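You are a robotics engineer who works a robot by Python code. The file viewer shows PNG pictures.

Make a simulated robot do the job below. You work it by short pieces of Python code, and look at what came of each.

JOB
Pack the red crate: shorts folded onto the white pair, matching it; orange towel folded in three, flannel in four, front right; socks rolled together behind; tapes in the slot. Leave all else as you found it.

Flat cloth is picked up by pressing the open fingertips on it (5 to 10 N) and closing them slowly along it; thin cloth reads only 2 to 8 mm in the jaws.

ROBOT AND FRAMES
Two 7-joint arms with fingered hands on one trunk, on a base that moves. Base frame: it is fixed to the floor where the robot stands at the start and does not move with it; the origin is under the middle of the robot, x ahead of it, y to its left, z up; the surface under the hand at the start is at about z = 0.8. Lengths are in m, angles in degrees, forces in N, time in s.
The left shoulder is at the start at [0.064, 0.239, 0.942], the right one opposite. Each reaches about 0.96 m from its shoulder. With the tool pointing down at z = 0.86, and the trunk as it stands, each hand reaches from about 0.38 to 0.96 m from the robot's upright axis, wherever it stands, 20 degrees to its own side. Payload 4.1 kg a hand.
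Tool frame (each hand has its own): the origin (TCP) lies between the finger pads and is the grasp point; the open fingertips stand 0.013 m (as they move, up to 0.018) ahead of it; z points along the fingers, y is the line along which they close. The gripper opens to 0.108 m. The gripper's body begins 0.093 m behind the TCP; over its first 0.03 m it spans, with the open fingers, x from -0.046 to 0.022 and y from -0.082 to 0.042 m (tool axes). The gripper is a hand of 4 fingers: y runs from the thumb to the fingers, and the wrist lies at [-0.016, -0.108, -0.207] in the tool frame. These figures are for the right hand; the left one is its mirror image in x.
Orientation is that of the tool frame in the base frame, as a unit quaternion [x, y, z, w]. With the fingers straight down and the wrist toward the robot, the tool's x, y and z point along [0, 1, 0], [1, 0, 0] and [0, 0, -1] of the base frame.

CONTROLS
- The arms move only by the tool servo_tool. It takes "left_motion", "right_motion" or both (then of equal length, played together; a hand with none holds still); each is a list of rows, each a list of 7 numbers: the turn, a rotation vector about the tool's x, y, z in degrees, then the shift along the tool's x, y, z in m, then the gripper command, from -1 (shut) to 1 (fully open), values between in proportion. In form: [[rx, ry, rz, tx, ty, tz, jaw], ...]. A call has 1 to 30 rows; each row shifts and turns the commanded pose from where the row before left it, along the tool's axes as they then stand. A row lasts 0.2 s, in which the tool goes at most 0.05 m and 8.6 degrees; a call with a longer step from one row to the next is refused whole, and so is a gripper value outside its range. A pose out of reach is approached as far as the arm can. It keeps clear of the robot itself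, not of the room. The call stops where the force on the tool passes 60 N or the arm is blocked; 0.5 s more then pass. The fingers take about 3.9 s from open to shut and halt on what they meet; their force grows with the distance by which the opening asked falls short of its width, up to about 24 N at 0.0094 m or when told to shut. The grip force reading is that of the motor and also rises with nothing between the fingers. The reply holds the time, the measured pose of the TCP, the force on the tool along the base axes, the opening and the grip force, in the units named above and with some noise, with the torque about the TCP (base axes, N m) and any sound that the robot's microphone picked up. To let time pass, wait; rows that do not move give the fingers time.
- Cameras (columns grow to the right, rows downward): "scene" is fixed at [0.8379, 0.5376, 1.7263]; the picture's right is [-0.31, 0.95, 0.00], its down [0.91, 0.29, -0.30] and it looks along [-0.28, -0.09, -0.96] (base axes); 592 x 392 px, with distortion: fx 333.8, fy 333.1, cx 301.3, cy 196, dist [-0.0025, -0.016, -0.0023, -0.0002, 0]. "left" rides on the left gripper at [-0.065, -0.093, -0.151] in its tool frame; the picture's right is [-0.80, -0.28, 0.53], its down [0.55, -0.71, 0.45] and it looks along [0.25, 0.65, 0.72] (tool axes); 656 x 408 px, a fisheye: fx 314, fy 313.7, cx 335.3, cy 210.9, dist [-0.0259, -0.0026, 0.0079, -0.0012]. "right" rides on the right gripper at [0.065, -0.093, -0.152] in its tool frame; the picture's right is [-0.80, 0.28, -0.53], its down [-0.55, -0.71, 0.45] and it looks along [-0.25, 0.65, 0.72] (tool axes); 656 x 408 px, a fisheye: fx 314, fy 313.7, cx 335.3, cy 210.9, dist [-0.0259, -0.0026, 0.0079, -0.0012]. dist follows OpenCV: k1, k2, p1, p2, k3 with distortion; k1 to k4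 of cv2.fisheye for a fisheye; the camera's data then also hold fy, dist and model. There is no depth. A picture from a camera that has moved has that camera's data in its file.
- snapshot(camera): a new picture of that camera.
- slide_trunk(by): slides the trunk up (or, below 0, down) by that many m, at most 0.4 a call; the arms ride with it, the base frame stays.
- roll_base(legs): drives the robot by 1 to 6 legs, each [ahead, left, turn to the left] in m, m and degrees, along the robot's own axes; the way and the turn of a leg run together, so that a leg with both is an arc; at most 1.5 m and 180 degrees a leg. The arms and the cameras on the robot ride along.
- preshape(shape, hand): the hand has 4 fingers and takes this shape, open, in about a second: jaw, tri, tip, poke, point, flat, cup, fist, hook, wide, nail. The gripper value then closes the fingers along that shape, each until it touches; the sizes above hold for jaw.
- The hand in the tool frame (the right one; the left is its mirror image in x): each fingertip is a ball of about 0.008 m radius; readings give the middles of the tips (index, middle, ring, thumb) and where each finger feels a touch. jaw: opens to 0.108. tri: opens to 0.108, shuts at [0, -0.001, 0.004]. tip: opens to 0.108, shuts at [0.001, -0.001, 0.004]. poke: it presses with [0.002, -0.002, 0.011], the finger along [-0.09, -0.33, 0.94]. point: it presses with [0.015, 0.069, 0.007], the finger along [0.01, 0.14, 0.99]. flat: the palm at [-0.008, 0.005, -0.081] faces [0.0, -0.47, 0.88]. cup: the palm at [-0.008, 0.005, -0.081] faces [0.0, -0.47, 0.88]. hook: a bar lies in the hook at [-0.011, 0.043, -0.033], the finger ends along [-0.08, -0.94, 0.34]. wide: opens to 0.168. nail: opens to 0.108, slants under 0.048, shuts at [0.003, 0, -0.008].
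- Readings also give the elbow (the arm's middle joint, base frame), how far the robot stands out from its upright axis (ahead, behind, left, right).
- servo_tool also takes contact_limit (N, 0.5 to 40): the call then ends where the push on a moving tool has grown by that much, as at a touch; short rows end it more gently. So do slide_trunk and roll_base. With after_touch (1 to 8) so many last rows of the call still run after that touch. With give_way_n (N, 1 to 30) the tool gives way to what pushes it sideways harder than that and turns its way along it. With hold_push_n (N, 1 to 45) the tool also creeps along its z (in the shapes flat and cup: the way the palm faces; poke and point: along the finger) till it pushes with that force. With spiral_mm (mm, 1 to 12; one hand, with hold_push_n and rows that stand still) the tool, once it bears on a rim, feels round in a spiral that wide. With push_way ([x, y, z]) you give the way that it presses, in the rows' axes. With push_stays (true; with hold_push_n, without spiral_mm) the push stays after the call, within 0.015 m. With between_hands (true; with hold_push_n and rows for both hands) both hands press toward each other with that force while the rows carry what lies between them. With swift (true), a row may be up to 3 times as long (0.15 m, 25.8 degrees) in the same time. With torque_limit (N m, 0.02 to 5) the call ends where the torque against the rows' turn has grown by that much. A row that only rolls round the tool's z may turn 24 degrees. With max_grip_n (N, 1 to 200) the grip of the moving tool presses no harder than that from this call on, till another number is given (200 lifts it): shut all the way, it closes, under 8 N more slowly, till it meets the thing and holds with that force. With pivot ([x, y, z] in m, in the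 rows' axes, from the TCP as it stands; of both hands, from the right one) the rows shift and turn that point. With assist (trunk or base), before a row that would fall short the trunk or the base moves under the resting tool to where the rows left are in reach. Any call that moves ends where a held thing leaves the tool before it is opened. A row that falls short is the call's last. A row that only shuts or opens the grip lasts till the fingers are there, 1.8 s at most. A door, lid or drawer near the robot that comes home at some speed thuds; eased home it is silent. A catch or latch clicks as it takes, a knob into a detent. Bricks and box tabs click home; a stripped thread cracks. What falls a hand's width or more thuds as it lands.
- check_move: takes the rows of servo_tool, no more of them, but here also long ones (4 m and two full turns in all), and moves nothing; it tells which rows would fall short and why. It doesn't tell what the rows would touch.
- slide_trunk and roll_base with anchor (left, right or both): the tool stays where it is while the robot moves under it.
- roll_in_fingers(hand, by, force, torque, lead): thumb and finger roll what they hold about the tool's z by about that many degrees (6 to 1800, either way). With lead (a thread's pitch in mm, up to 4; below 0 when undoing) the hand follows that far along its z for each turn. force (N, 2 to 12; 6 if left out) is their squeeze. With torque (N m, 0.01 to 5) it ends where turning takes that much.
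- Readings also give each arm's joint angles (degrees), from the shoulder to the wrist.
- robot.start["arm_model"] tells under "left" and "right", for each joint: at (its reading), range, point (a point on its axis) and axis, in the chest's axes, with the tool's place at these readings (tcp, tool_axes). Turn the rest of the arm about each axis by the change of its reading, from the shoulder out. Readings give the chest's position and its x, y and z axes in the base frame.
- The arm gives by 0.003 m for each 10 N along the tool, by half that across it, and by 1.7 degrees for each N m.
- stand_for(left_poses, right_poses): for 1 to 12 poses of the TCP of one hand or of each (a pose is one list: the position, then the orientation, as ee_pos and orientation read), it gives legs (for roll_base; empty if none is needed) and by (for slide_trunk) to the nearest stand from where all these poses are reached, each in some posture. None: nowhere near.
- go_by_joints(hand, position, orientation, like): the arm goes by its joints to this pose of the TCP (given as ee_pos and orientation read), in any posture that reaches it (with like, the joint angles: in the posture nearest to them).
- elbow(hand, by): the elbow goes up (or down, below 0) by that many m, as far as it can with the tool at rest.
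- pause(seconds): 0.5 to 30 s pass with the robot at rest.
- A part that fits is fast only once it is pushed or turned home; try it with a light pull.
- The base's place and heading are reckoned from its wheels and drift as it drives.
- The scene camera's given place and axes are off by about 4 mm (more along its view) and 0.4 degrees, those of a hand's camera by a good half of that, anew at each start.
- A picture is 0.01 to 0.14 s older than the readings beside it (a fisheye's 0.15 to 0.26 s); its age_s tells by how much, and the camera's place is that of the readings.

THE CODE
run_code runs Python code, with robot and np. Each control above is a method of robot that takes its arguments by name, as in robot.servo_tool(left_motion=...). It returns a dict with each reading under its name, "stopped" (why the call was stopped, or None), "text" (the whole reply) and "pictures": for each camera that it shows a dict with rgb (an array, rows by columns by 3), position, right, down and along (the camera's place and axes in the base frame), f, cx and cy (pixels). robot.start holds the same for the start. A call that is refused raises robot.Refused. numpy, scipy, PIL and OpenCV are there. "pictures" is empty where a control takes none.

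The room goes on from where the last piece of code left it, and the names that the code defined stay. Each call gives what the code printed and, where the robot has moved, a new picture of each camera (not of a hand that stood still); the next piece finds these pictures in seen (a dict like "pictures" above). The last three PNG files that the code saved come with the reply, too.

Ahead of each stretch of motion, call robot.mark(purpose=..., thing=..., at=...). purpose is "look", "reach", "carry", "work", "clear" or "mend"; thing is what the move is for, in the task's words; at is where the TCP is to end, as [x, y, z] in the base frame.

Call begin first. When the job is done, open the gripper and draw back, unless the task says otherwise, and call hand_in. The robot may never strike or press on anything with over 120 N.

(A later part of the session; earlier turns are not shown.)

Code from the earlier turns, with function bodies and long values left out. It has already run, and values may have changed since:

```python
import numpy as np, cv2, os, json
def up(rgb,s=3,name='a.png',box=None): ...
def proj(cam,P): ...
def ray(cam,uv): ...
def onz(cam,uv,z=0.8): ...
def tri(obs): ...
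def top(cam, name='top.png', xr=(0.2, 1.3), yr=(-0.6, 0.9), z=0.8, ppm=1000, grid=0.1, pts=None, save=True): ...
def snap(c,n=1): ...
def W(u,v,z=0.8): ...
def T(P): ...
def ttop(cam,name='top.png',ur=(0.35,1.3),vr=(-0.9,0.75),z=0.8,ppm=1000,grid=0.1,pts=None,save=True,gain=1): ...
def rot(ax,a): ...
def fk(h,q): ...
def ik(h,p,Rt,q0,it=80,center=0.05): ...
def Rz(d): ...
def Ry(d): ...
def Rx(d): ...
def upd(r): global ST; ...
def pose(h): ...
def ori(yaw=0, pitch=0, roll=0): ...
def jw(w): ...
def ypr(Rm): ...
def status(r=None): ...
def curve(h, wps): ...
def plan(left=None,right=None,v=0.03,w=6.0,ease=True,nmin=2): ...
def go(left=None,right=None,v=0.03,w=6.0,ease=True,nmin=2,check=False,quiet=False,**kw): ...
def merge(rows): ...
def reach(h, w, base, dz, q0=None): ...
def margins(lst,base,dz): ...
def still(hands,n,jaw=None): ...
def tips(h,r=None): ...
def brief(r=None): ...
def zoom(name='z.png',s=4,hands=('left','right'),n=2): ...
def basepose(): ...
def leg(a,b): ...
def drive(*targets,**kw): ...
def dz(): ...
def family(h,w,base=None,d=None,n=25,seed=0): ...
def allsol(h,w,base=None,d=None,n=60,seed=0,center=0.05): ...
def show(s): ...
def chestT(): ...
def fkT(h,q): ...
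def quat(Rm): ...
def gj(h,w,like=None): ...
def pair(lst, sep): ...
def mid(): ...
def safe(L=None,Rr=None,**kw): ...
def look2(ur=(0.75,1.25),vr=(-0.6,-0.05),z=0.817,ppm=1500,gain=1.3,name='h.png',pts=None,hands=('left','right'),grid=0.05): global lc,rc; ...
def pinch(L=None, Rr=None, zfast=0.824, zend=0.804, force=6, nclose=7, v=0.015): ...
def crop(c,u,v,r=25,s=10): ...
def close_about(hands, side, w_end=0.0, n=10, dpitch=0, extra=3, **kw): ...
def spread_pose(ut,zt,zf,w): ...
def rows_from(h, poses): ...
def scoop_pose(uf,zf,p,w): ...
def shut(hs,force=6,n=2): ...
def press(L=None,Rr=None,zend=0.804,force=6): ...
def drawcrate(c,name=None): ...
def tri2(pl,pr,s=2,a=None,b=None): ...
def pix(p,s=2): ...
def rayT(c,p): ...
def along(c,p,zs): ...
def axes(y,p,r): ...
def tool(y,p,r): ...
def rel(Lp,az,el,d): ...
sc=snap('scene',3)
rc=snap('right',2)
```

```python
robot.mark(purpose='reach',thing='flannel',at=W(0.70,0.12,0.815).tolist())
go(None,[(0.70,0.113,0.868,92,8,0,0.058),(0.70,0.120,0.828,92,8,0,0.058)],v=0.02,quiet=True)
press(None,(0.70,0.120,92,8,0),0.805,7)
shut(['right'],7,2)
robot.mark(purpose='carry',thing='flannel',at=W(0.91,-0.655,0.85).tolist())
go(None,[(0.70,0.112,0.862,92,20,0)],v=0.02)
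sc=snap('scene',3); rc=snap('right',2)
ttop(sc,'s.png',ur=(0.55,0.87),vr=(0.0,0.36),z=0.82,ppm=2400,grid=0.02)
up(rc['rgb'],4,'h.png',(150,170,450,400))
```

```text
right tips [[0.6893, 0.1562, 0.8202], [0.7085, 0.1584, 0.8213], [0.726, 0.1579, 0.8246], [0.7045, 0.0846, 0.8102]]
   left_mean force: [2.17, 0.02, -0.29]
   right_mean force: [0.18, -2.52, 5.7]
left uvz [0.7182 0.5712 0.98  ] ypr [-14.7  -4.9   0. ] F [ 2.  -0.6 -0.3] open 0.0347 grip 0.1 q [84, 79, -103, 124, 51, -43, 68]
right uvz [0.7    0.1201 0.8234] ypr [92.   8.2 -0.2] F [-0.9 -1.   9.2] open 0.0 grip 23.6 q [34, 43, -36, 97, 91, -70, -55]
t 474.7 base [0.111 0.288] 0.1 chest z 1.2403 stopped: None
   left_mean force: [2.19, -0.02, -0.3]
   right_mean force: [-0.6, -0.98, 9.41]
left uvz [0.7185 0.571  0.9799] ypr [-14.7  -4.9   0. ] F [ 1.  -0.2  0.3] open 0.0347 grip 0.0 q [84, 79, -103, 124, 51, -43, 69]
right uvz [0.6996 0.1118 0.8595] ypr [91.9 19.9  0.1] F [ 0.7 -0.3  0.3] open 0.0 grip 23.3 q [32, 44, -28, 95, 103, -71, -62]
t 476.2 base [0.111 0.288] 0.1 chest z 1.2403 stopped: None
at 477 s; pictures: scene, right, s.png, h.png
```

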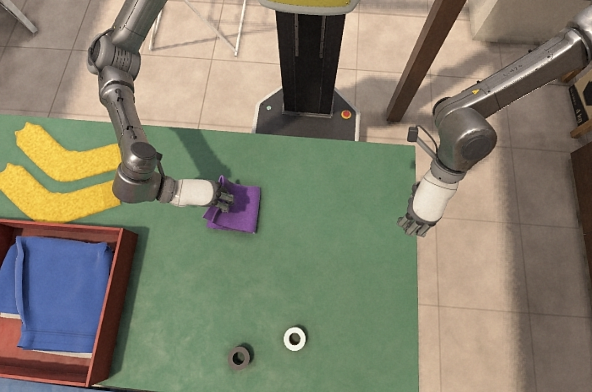

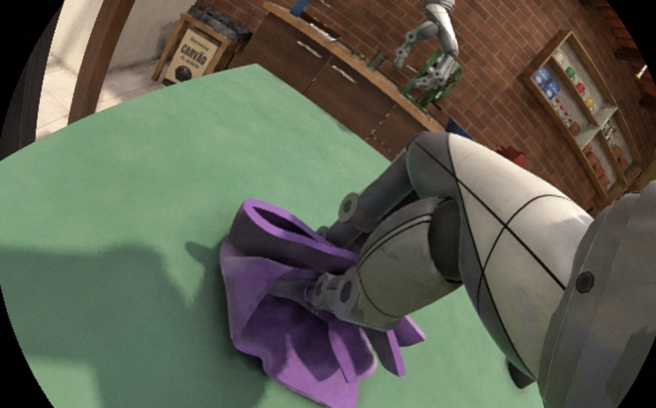

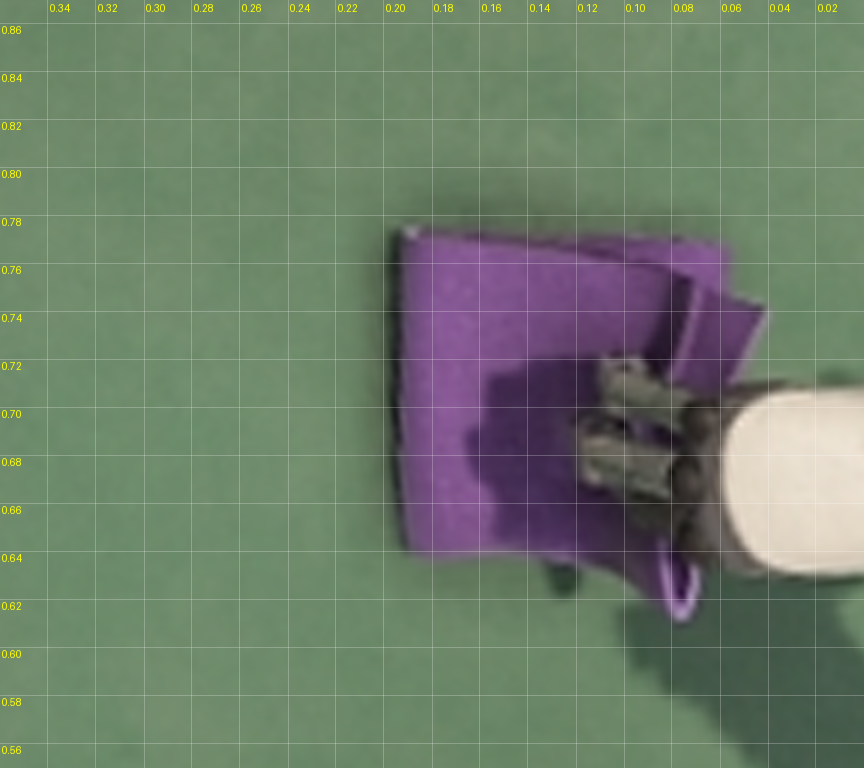

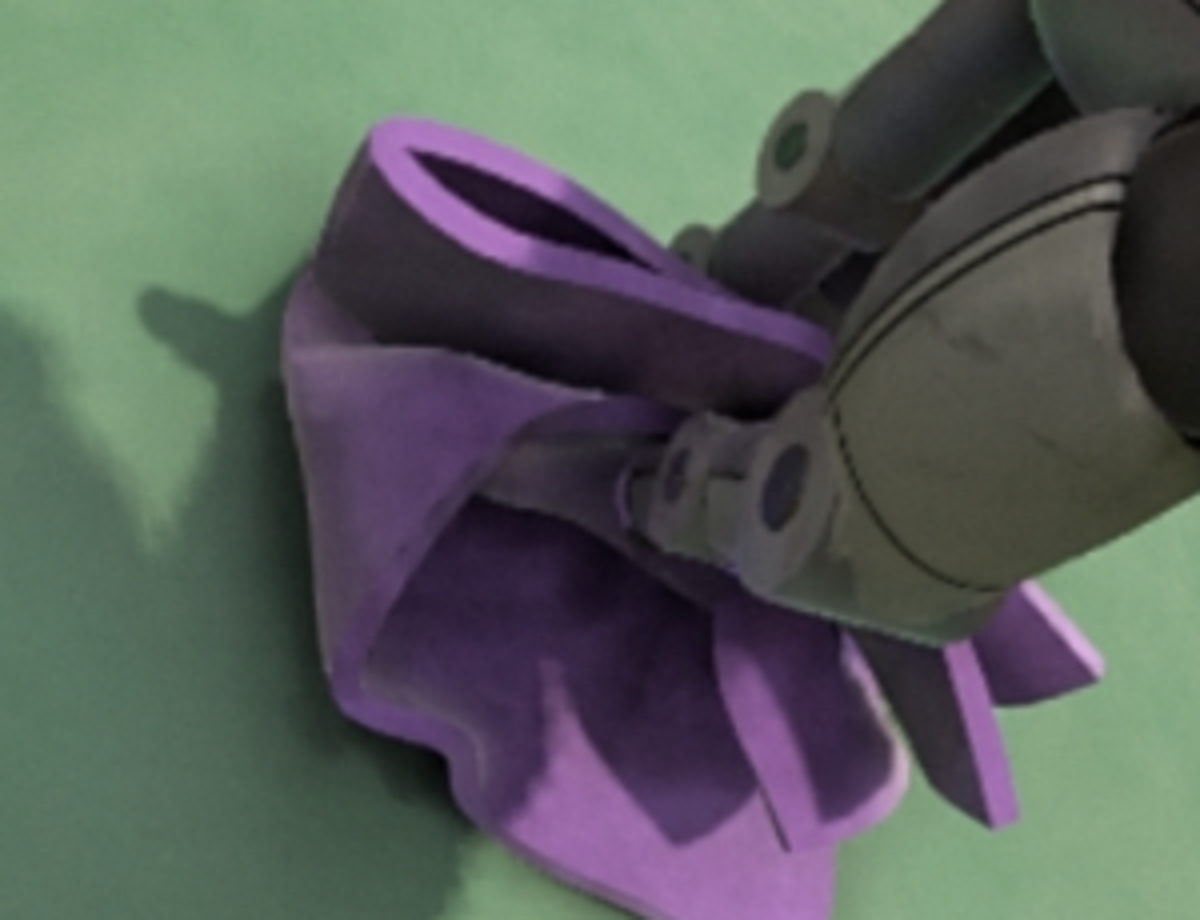

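```python
robot.mark(purpose='mend',thing='flannel',at=W(0.70,0.04,0.865).tolist())
go(None,[(0.70,0.108,0.838,91,38,0)],v=0.012,quiet=True)
go(None,[(0.70,0.108,0.843,91,40,0,0.03)],v=0.003,nmin=5,quiet=True)
go(None,[(0.70,0.07,0.847,91,40,0,0.032),(0.70,0.04,0.858,91,34,0,0.04)],v=0.012,quiet=True)
safe(None,[(0.70,0.05,0.90,91,15,0,0.05),(0.70,0.12,0.915,90,-5,0,0.055)],v=0.025,w=8)
sc=snap('scene',3); rc=snap('right',2)
ttop(sc,'s.png',ur=(0.55,0.87),vr=(-0.03,0.33),z=0.82,ppm=2400,grid=0.02)
look2((0.58,0.82),(0.02,0.26),z=0.812,ppm=3500,hands=('right',),grid=0.02)
```

```text
left uvz [0.7185 0.5713 0.9798] ypr [-14.7  -4.9   0. ] F [ 1.3 -0.5  0.2] open 0.0347 grip 0.0 q [84, 79, -103, 124, 51, -43, 69]
right uvz [0.6998 0.1205 0.9153] ypr [90.4 -4.9  0.3] F [ 0.1 -0.1  2.3] open 0.0534 grip 0.0 q [44, 47, -40, 108, 85, -79, -35]
t 484.0 base [0.111 0.288] 0.1 chest z 1.2409 stopped: None
at 484 s; pictures: scene, right, s.png, h.png
```

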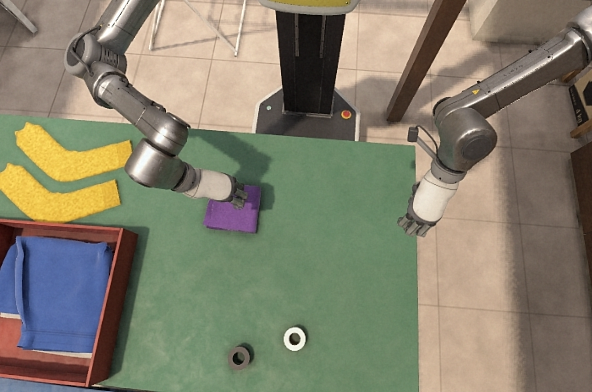

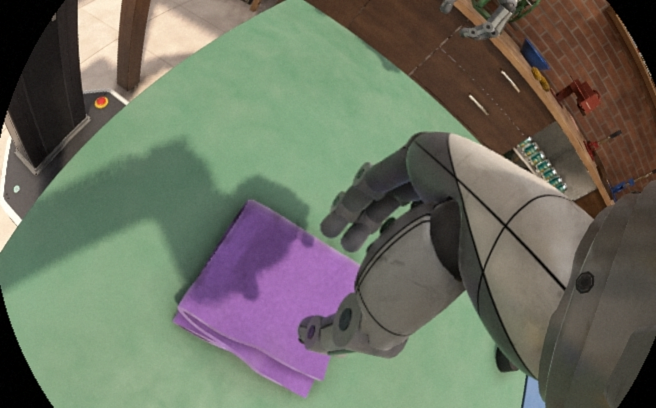

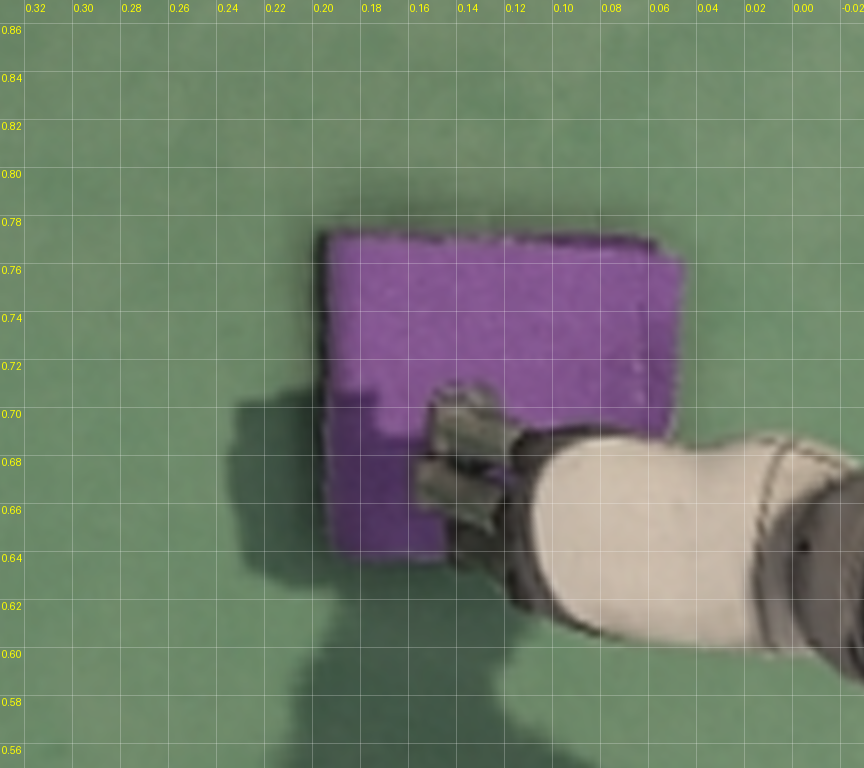

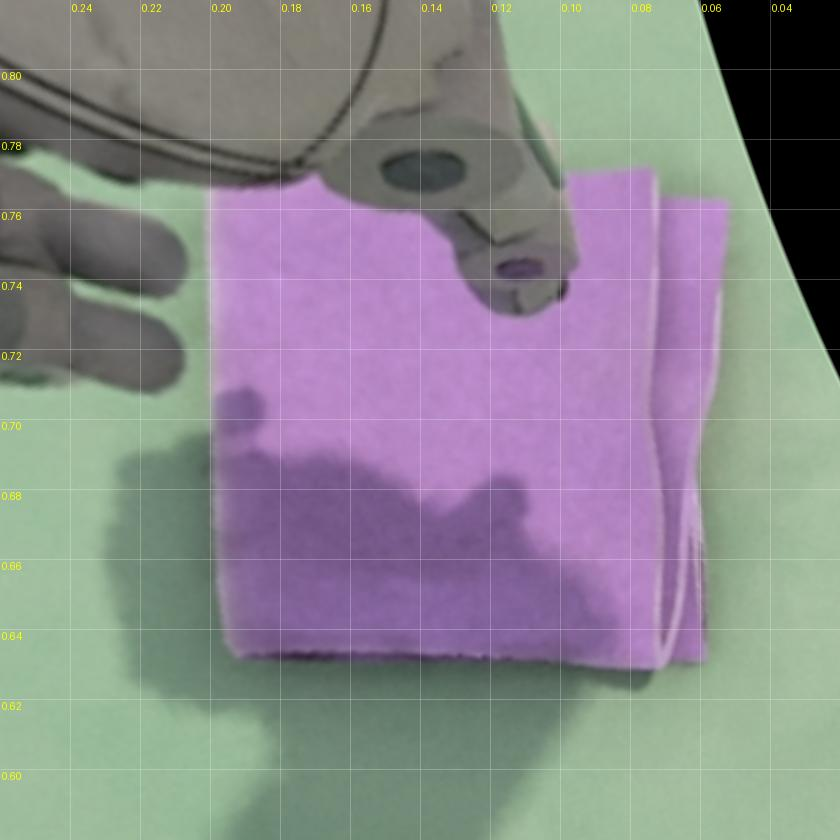

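```python
robot.mark(purpose='reach',thing='flannel',at=W(0.698,0.178,0.815).tolist())
go(None,[(0.698,0.179,0.86,90,-9,0,0.045),(0.698,0.179,0.828,90,-9,0,0.045)],v=0.022,quiet=True)
press(None,(0.698,0.179,90,-9,0),0.805,7)
shut(['right'],6,2)
robot.mark(purpose='carry',thing='flannel',at=W(0.91,-0.59,0.85).tolist())
go(None,[(0.698,0.185,0.875,90,-20,0)],v=0.02)
sc=snap('scene',3); rc=snap('right',2); lc=snap('left',2)
ttop(sc,'s.png',ur=(0.55,0.87),vr=(0.0,0.36),z=0.82,ppm=2400,grid=0.02)
up(rc['rgb'],4,'h.png',(150,170,450,400))
```

```text
right tips [[0.6905, 0.2083, 0.8091], [0.7063, 0.2082, 0.8086], [0.7263, 0.2094, 0.8124], [0.7012, 0.1476, 0.8192]]
   left_mean force: [2.23, 0.88, 0.66]
   right_mean force: [-1.47, -0.56, 5.21]
left uvz [0.7182 0.5714 0.9799] ypr [-14.7  -4.9   0. ] F [2.4 0.3 0.7] open 0.0347 grip 0.1 q [84, 79, -103, 124, 51, -43, 69]
right uvz [0.6991 0.1784 0.8182] ypr [89.8 -9.2 -0.1] F [-0.5 -1.7  8.7] open 0.0007 grip 24.4 q [43, 37, -50, 101, 71, -73, -33]
t 492.2 base [0.111 0.288] 0.1 chest z 1.241 stopped: None
   left_mean force: [2.24, 0.87, 0.65]
   right_mean force: [-0.16, -2.27, 8.13]
left uvz [0.7185 0.5716 0.9797] ypr [-14.7  -4.9   0. ] F [1.6 0.6 0.6] open 0.0347 grip 0.1 q [84, 79, -103, 124, 51, -43, 69]
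right uvz [0.6971 0.1846 0.8724] ypr [ 90.3 -19.7   0.2] F [-0.4  0.7  1.2] open 0.0 grip 24.5 q [50, 36, -53, 105, 70, -84, -23]
t 493.7 base [0.111 0.288] 0.1 chest z 1.2409 stopped: None
at 494 s; pictures: scene, right, s.png, h.png
```

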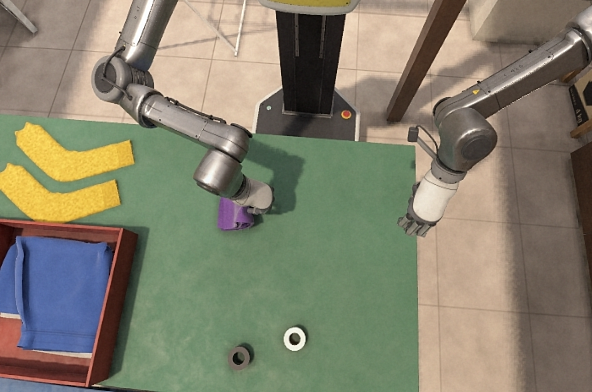

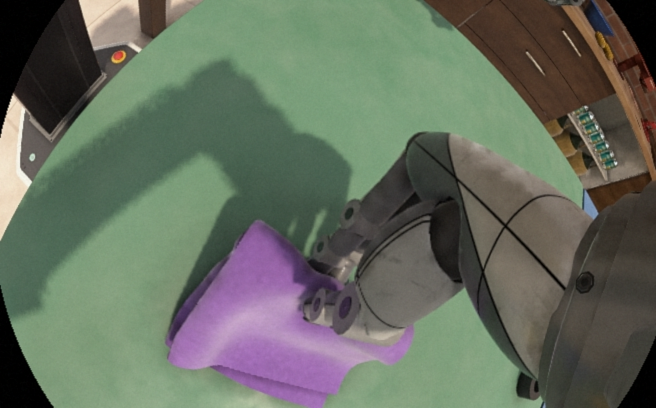

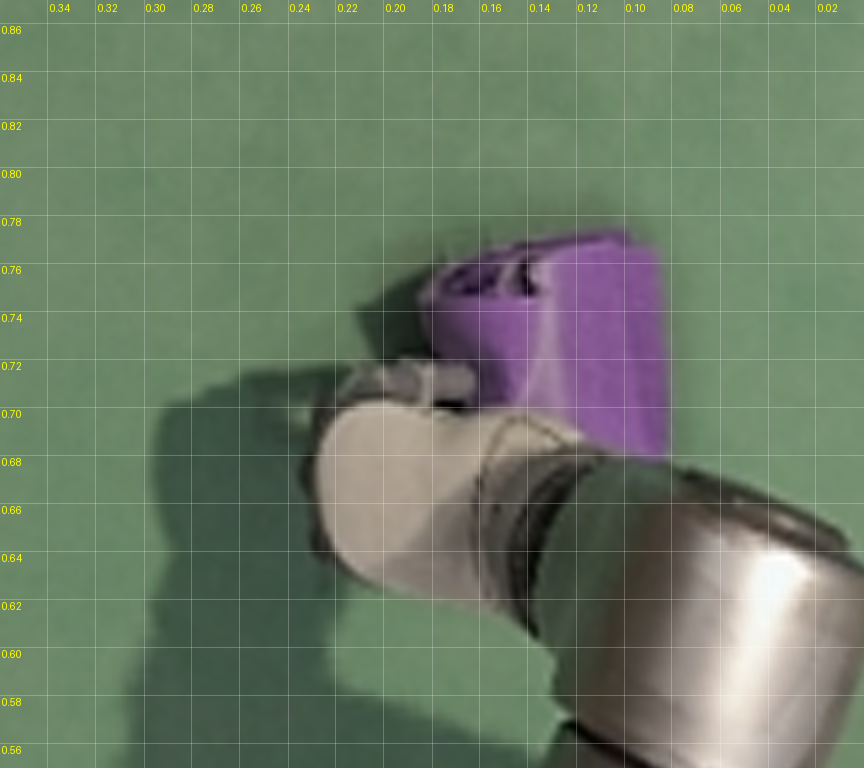

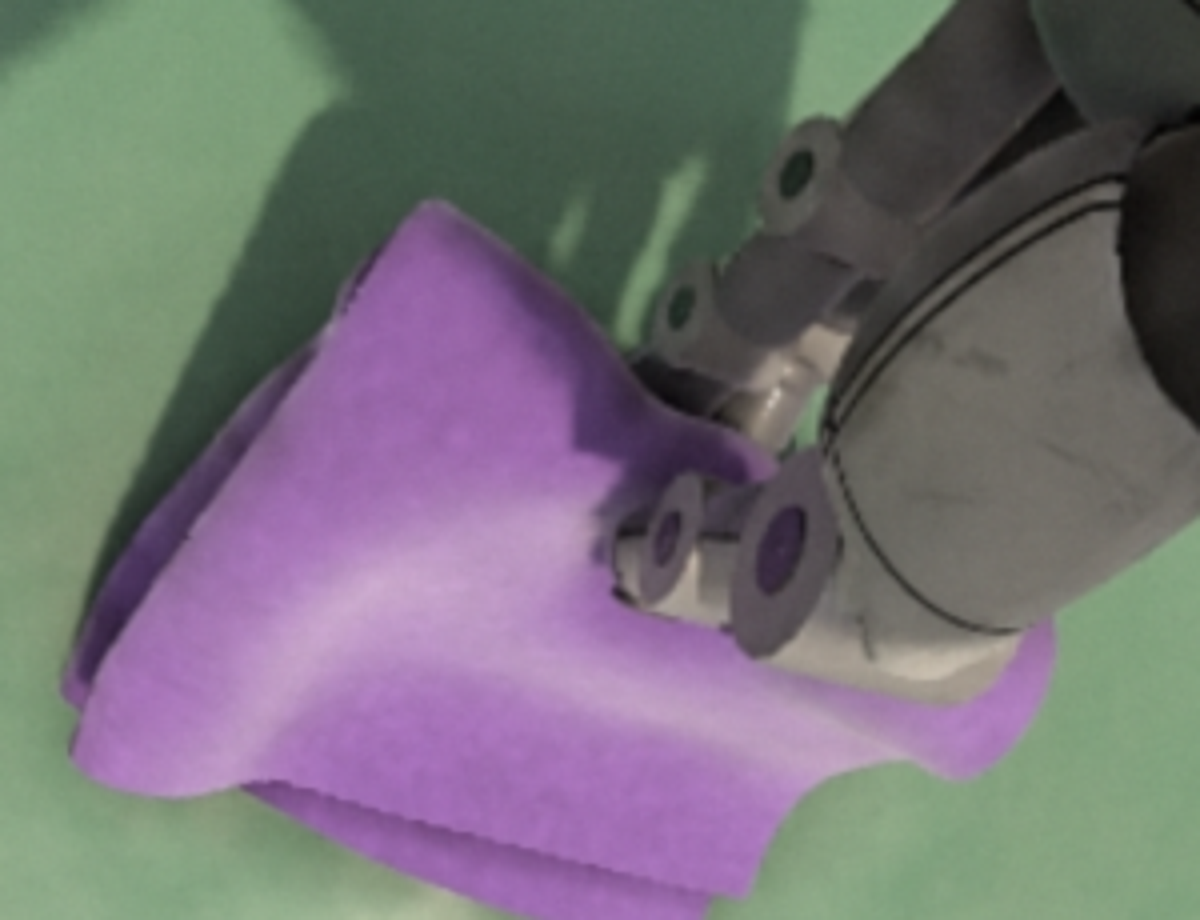

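```python
print(margins([('right',(0.905,-0.65,1.03,90,-20,0)),('right',(0.905,-0.59,0.85,90,-25,0)),('right',(0.905,-0.55,0.9,90,-25,0)),('left',(0.80,-0.33,1.0,-25,-5,0))],(0.165,-0.45,0),0.3))
safe([(0.73,0.50,0.99,-20,-5,0),(0.745,0.41,1.0,-25,-5,0)],[(0.72,0.18,0.95,90,-25,0),(0.85,0.095,1.03,90,-25,0)],v=0.03)
lc=snap('left',2); rc=snap('right',2); sc=snap('scene',2)
up(np.vstack([lc['rgb'],rc['rgb']]),2,'h.png')
```

```text
[33, 41, 39, 26]
left uvz [0.7449 0.4094 1.0005] ypr [-25.2  -5.2   0.2] F [ 1.1 -0.4  0.5] open 0.0347 grip 0.1 q [90, 60, -100, 120, 56, -49, 70]
right uvz [0.8499 0.0941 1.0305] ypr [ 89.5 -24.8  -0.2] F [-2.4  1.5  1.6] open 0.0 grip 23.6 q [72, 36, -47, 72, 82, -96, -44]
t 496.4 base [0.111 0.288] 0.1 chest z 1.2409 stopped: None
at 497 s; pictures: scene, right, left, h.png
```

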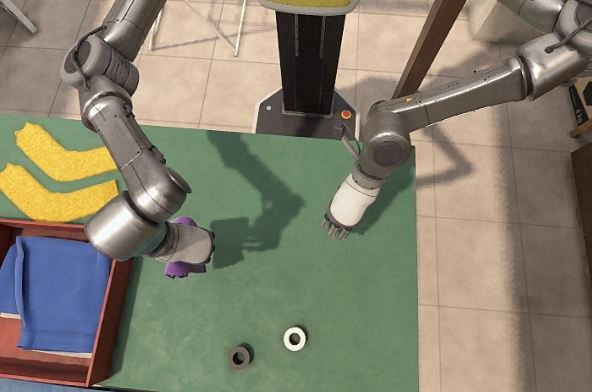

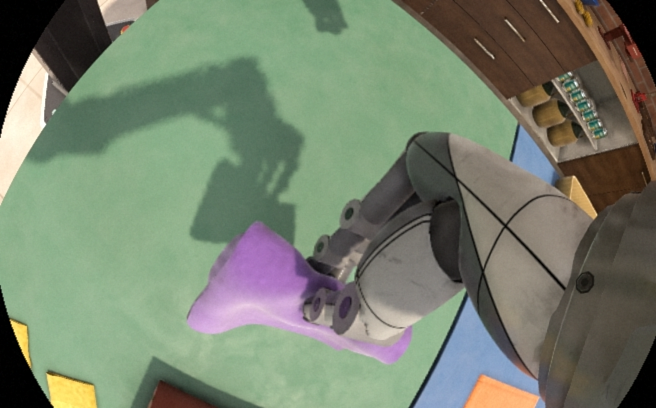

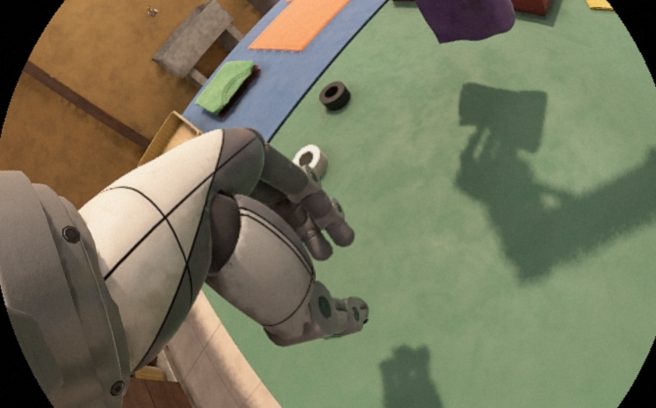

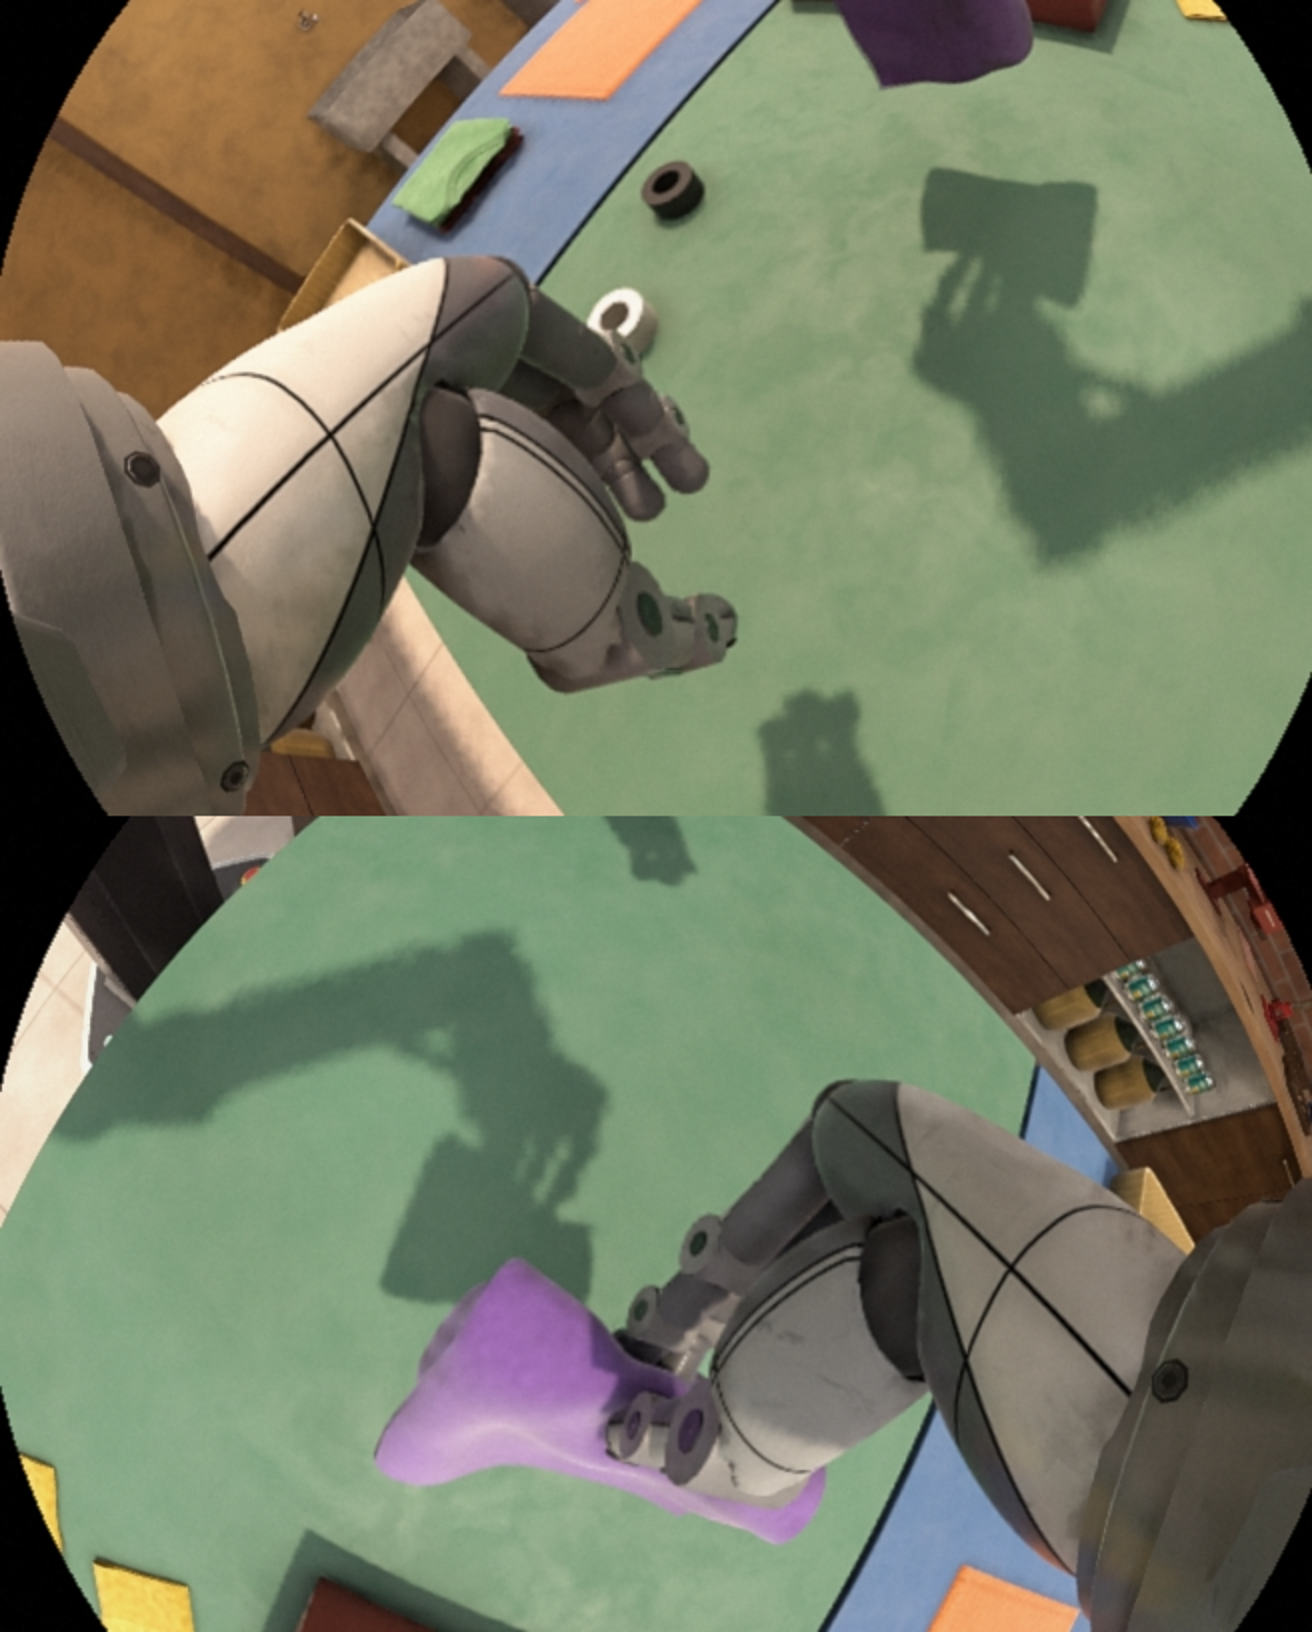

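```python
drive((0.167,-0.465,0))
lc=snap('left',2); rc=snap('right',2); sc=snap('scene',2)
look2((0.75,1.22),(-0.84,-0.42),z=0.883,ppm=1700)
up(np.vstack([lc['rgb'],rc['rgb']]),2,'s.png')
```

```text
left uvz [ 0.7999 -0.3458  1.0003] ypr [-25.2  -5.2   0.1] F [ 2.9 -0.6 -1.8] open 0.0347 grip 0.1 q [90, 60, -100, 120, 56, -49, 70]
right uvz [ 0.9041 -0.6607  1.0303] ypr [ 89.5 -24.8  -0.3] F [-2.6  0.1 -0.6] open 0.0 grip 24.1 q [72, 36, -48, 72, 82, -96, -44]
t 502.9 base [ 0.166 -0.468] -0.1 chest z 1.2407 stopped: None
at 504 s; pictures: scene, right, left, h.png, s.png
```

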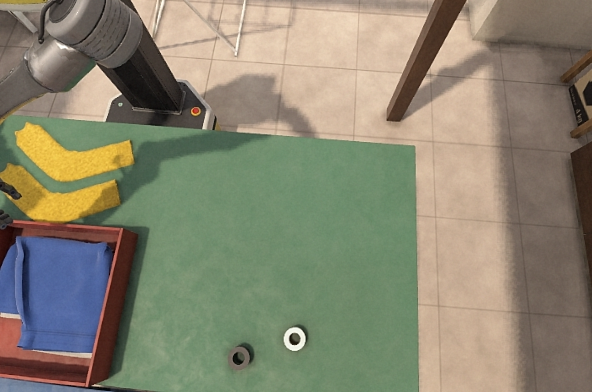

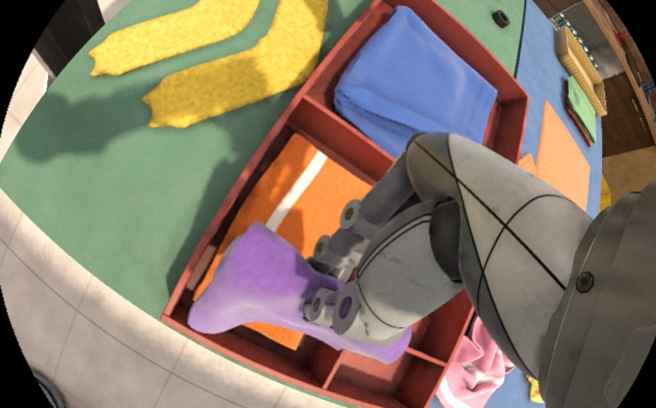

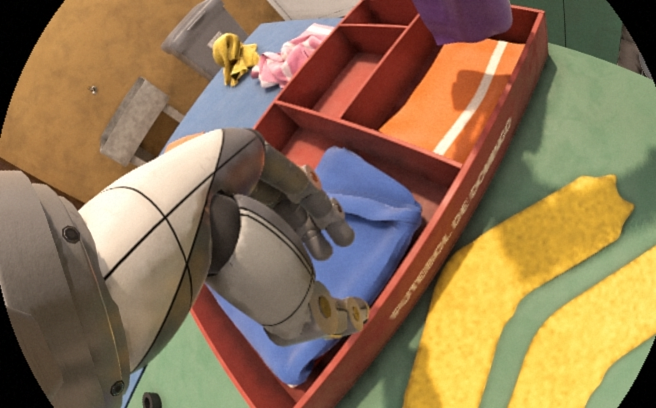

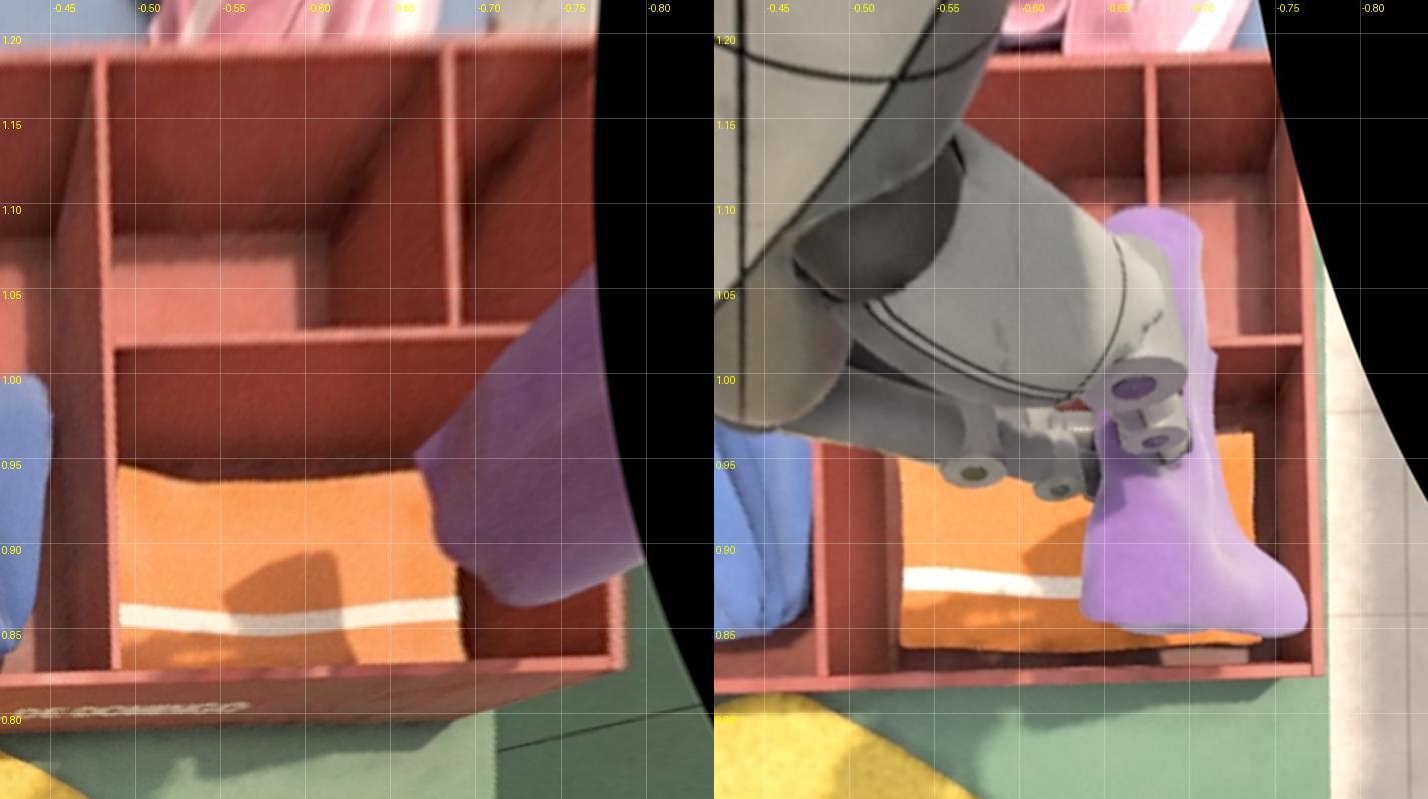

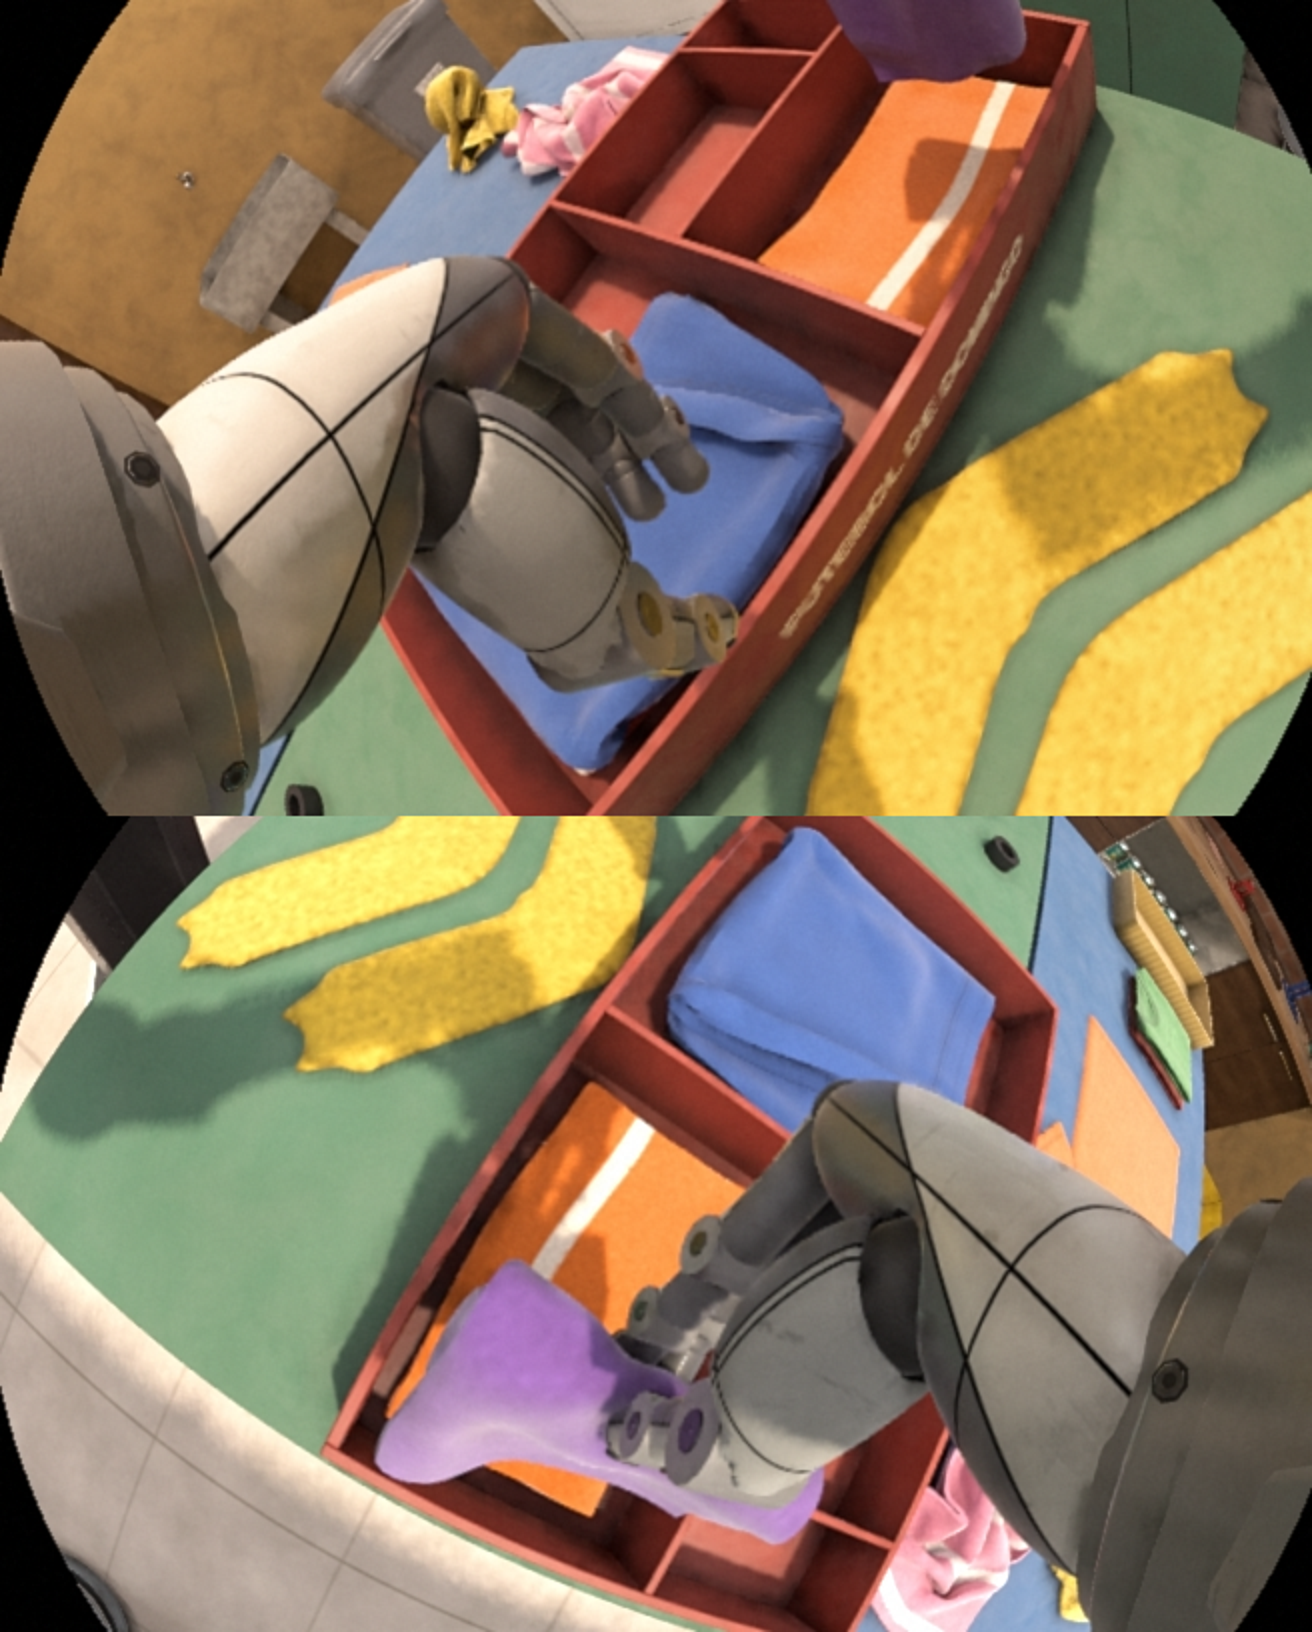

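```python
Rr=[(0.911,-0.688,0.985,91,-25,0),(0.911,-0.676,0.942,91,-25,0),(0.911,-0.648,0.906,91,-27,0),(0.910,-0.620,0.876,91,-29,0),(0.910,-0.600,0.856,91,-30,0)]
safe(None,Rr,v=0.016)
lc=snap('left',2); rc=snap('right',2)
look2((0.80,1.04),(-0.80,-0.46),z=0.835,ppm=2200,name='s.png')
up(np.vstack([lc['rgb'],rc['rgb']]),2,'h.png')
```

```text
left uvz [ 0.8    -0.3452  1.0002] ypr [-25.2  -5.2   0.1] F [ 2.5 -0.3 -1.5] open 0.0347 grip 0.1 q [90, 60, -100, 120, 56, -49, 70]
right uvz [ 0.9094 -0.6005  0.8559] ypr [ 90.8 -30.   -0.3] F [-2.7 -0.8  1.3] open 0.0 grip 24.9 q [66, 21, -56, 57, 70, -84, -49]
t 508.0 base [ 0.166 -0.468] -0.1 chest z 1.2407 stopped: None
at 508 s; pictures: scene, right, s.png, h.png
```

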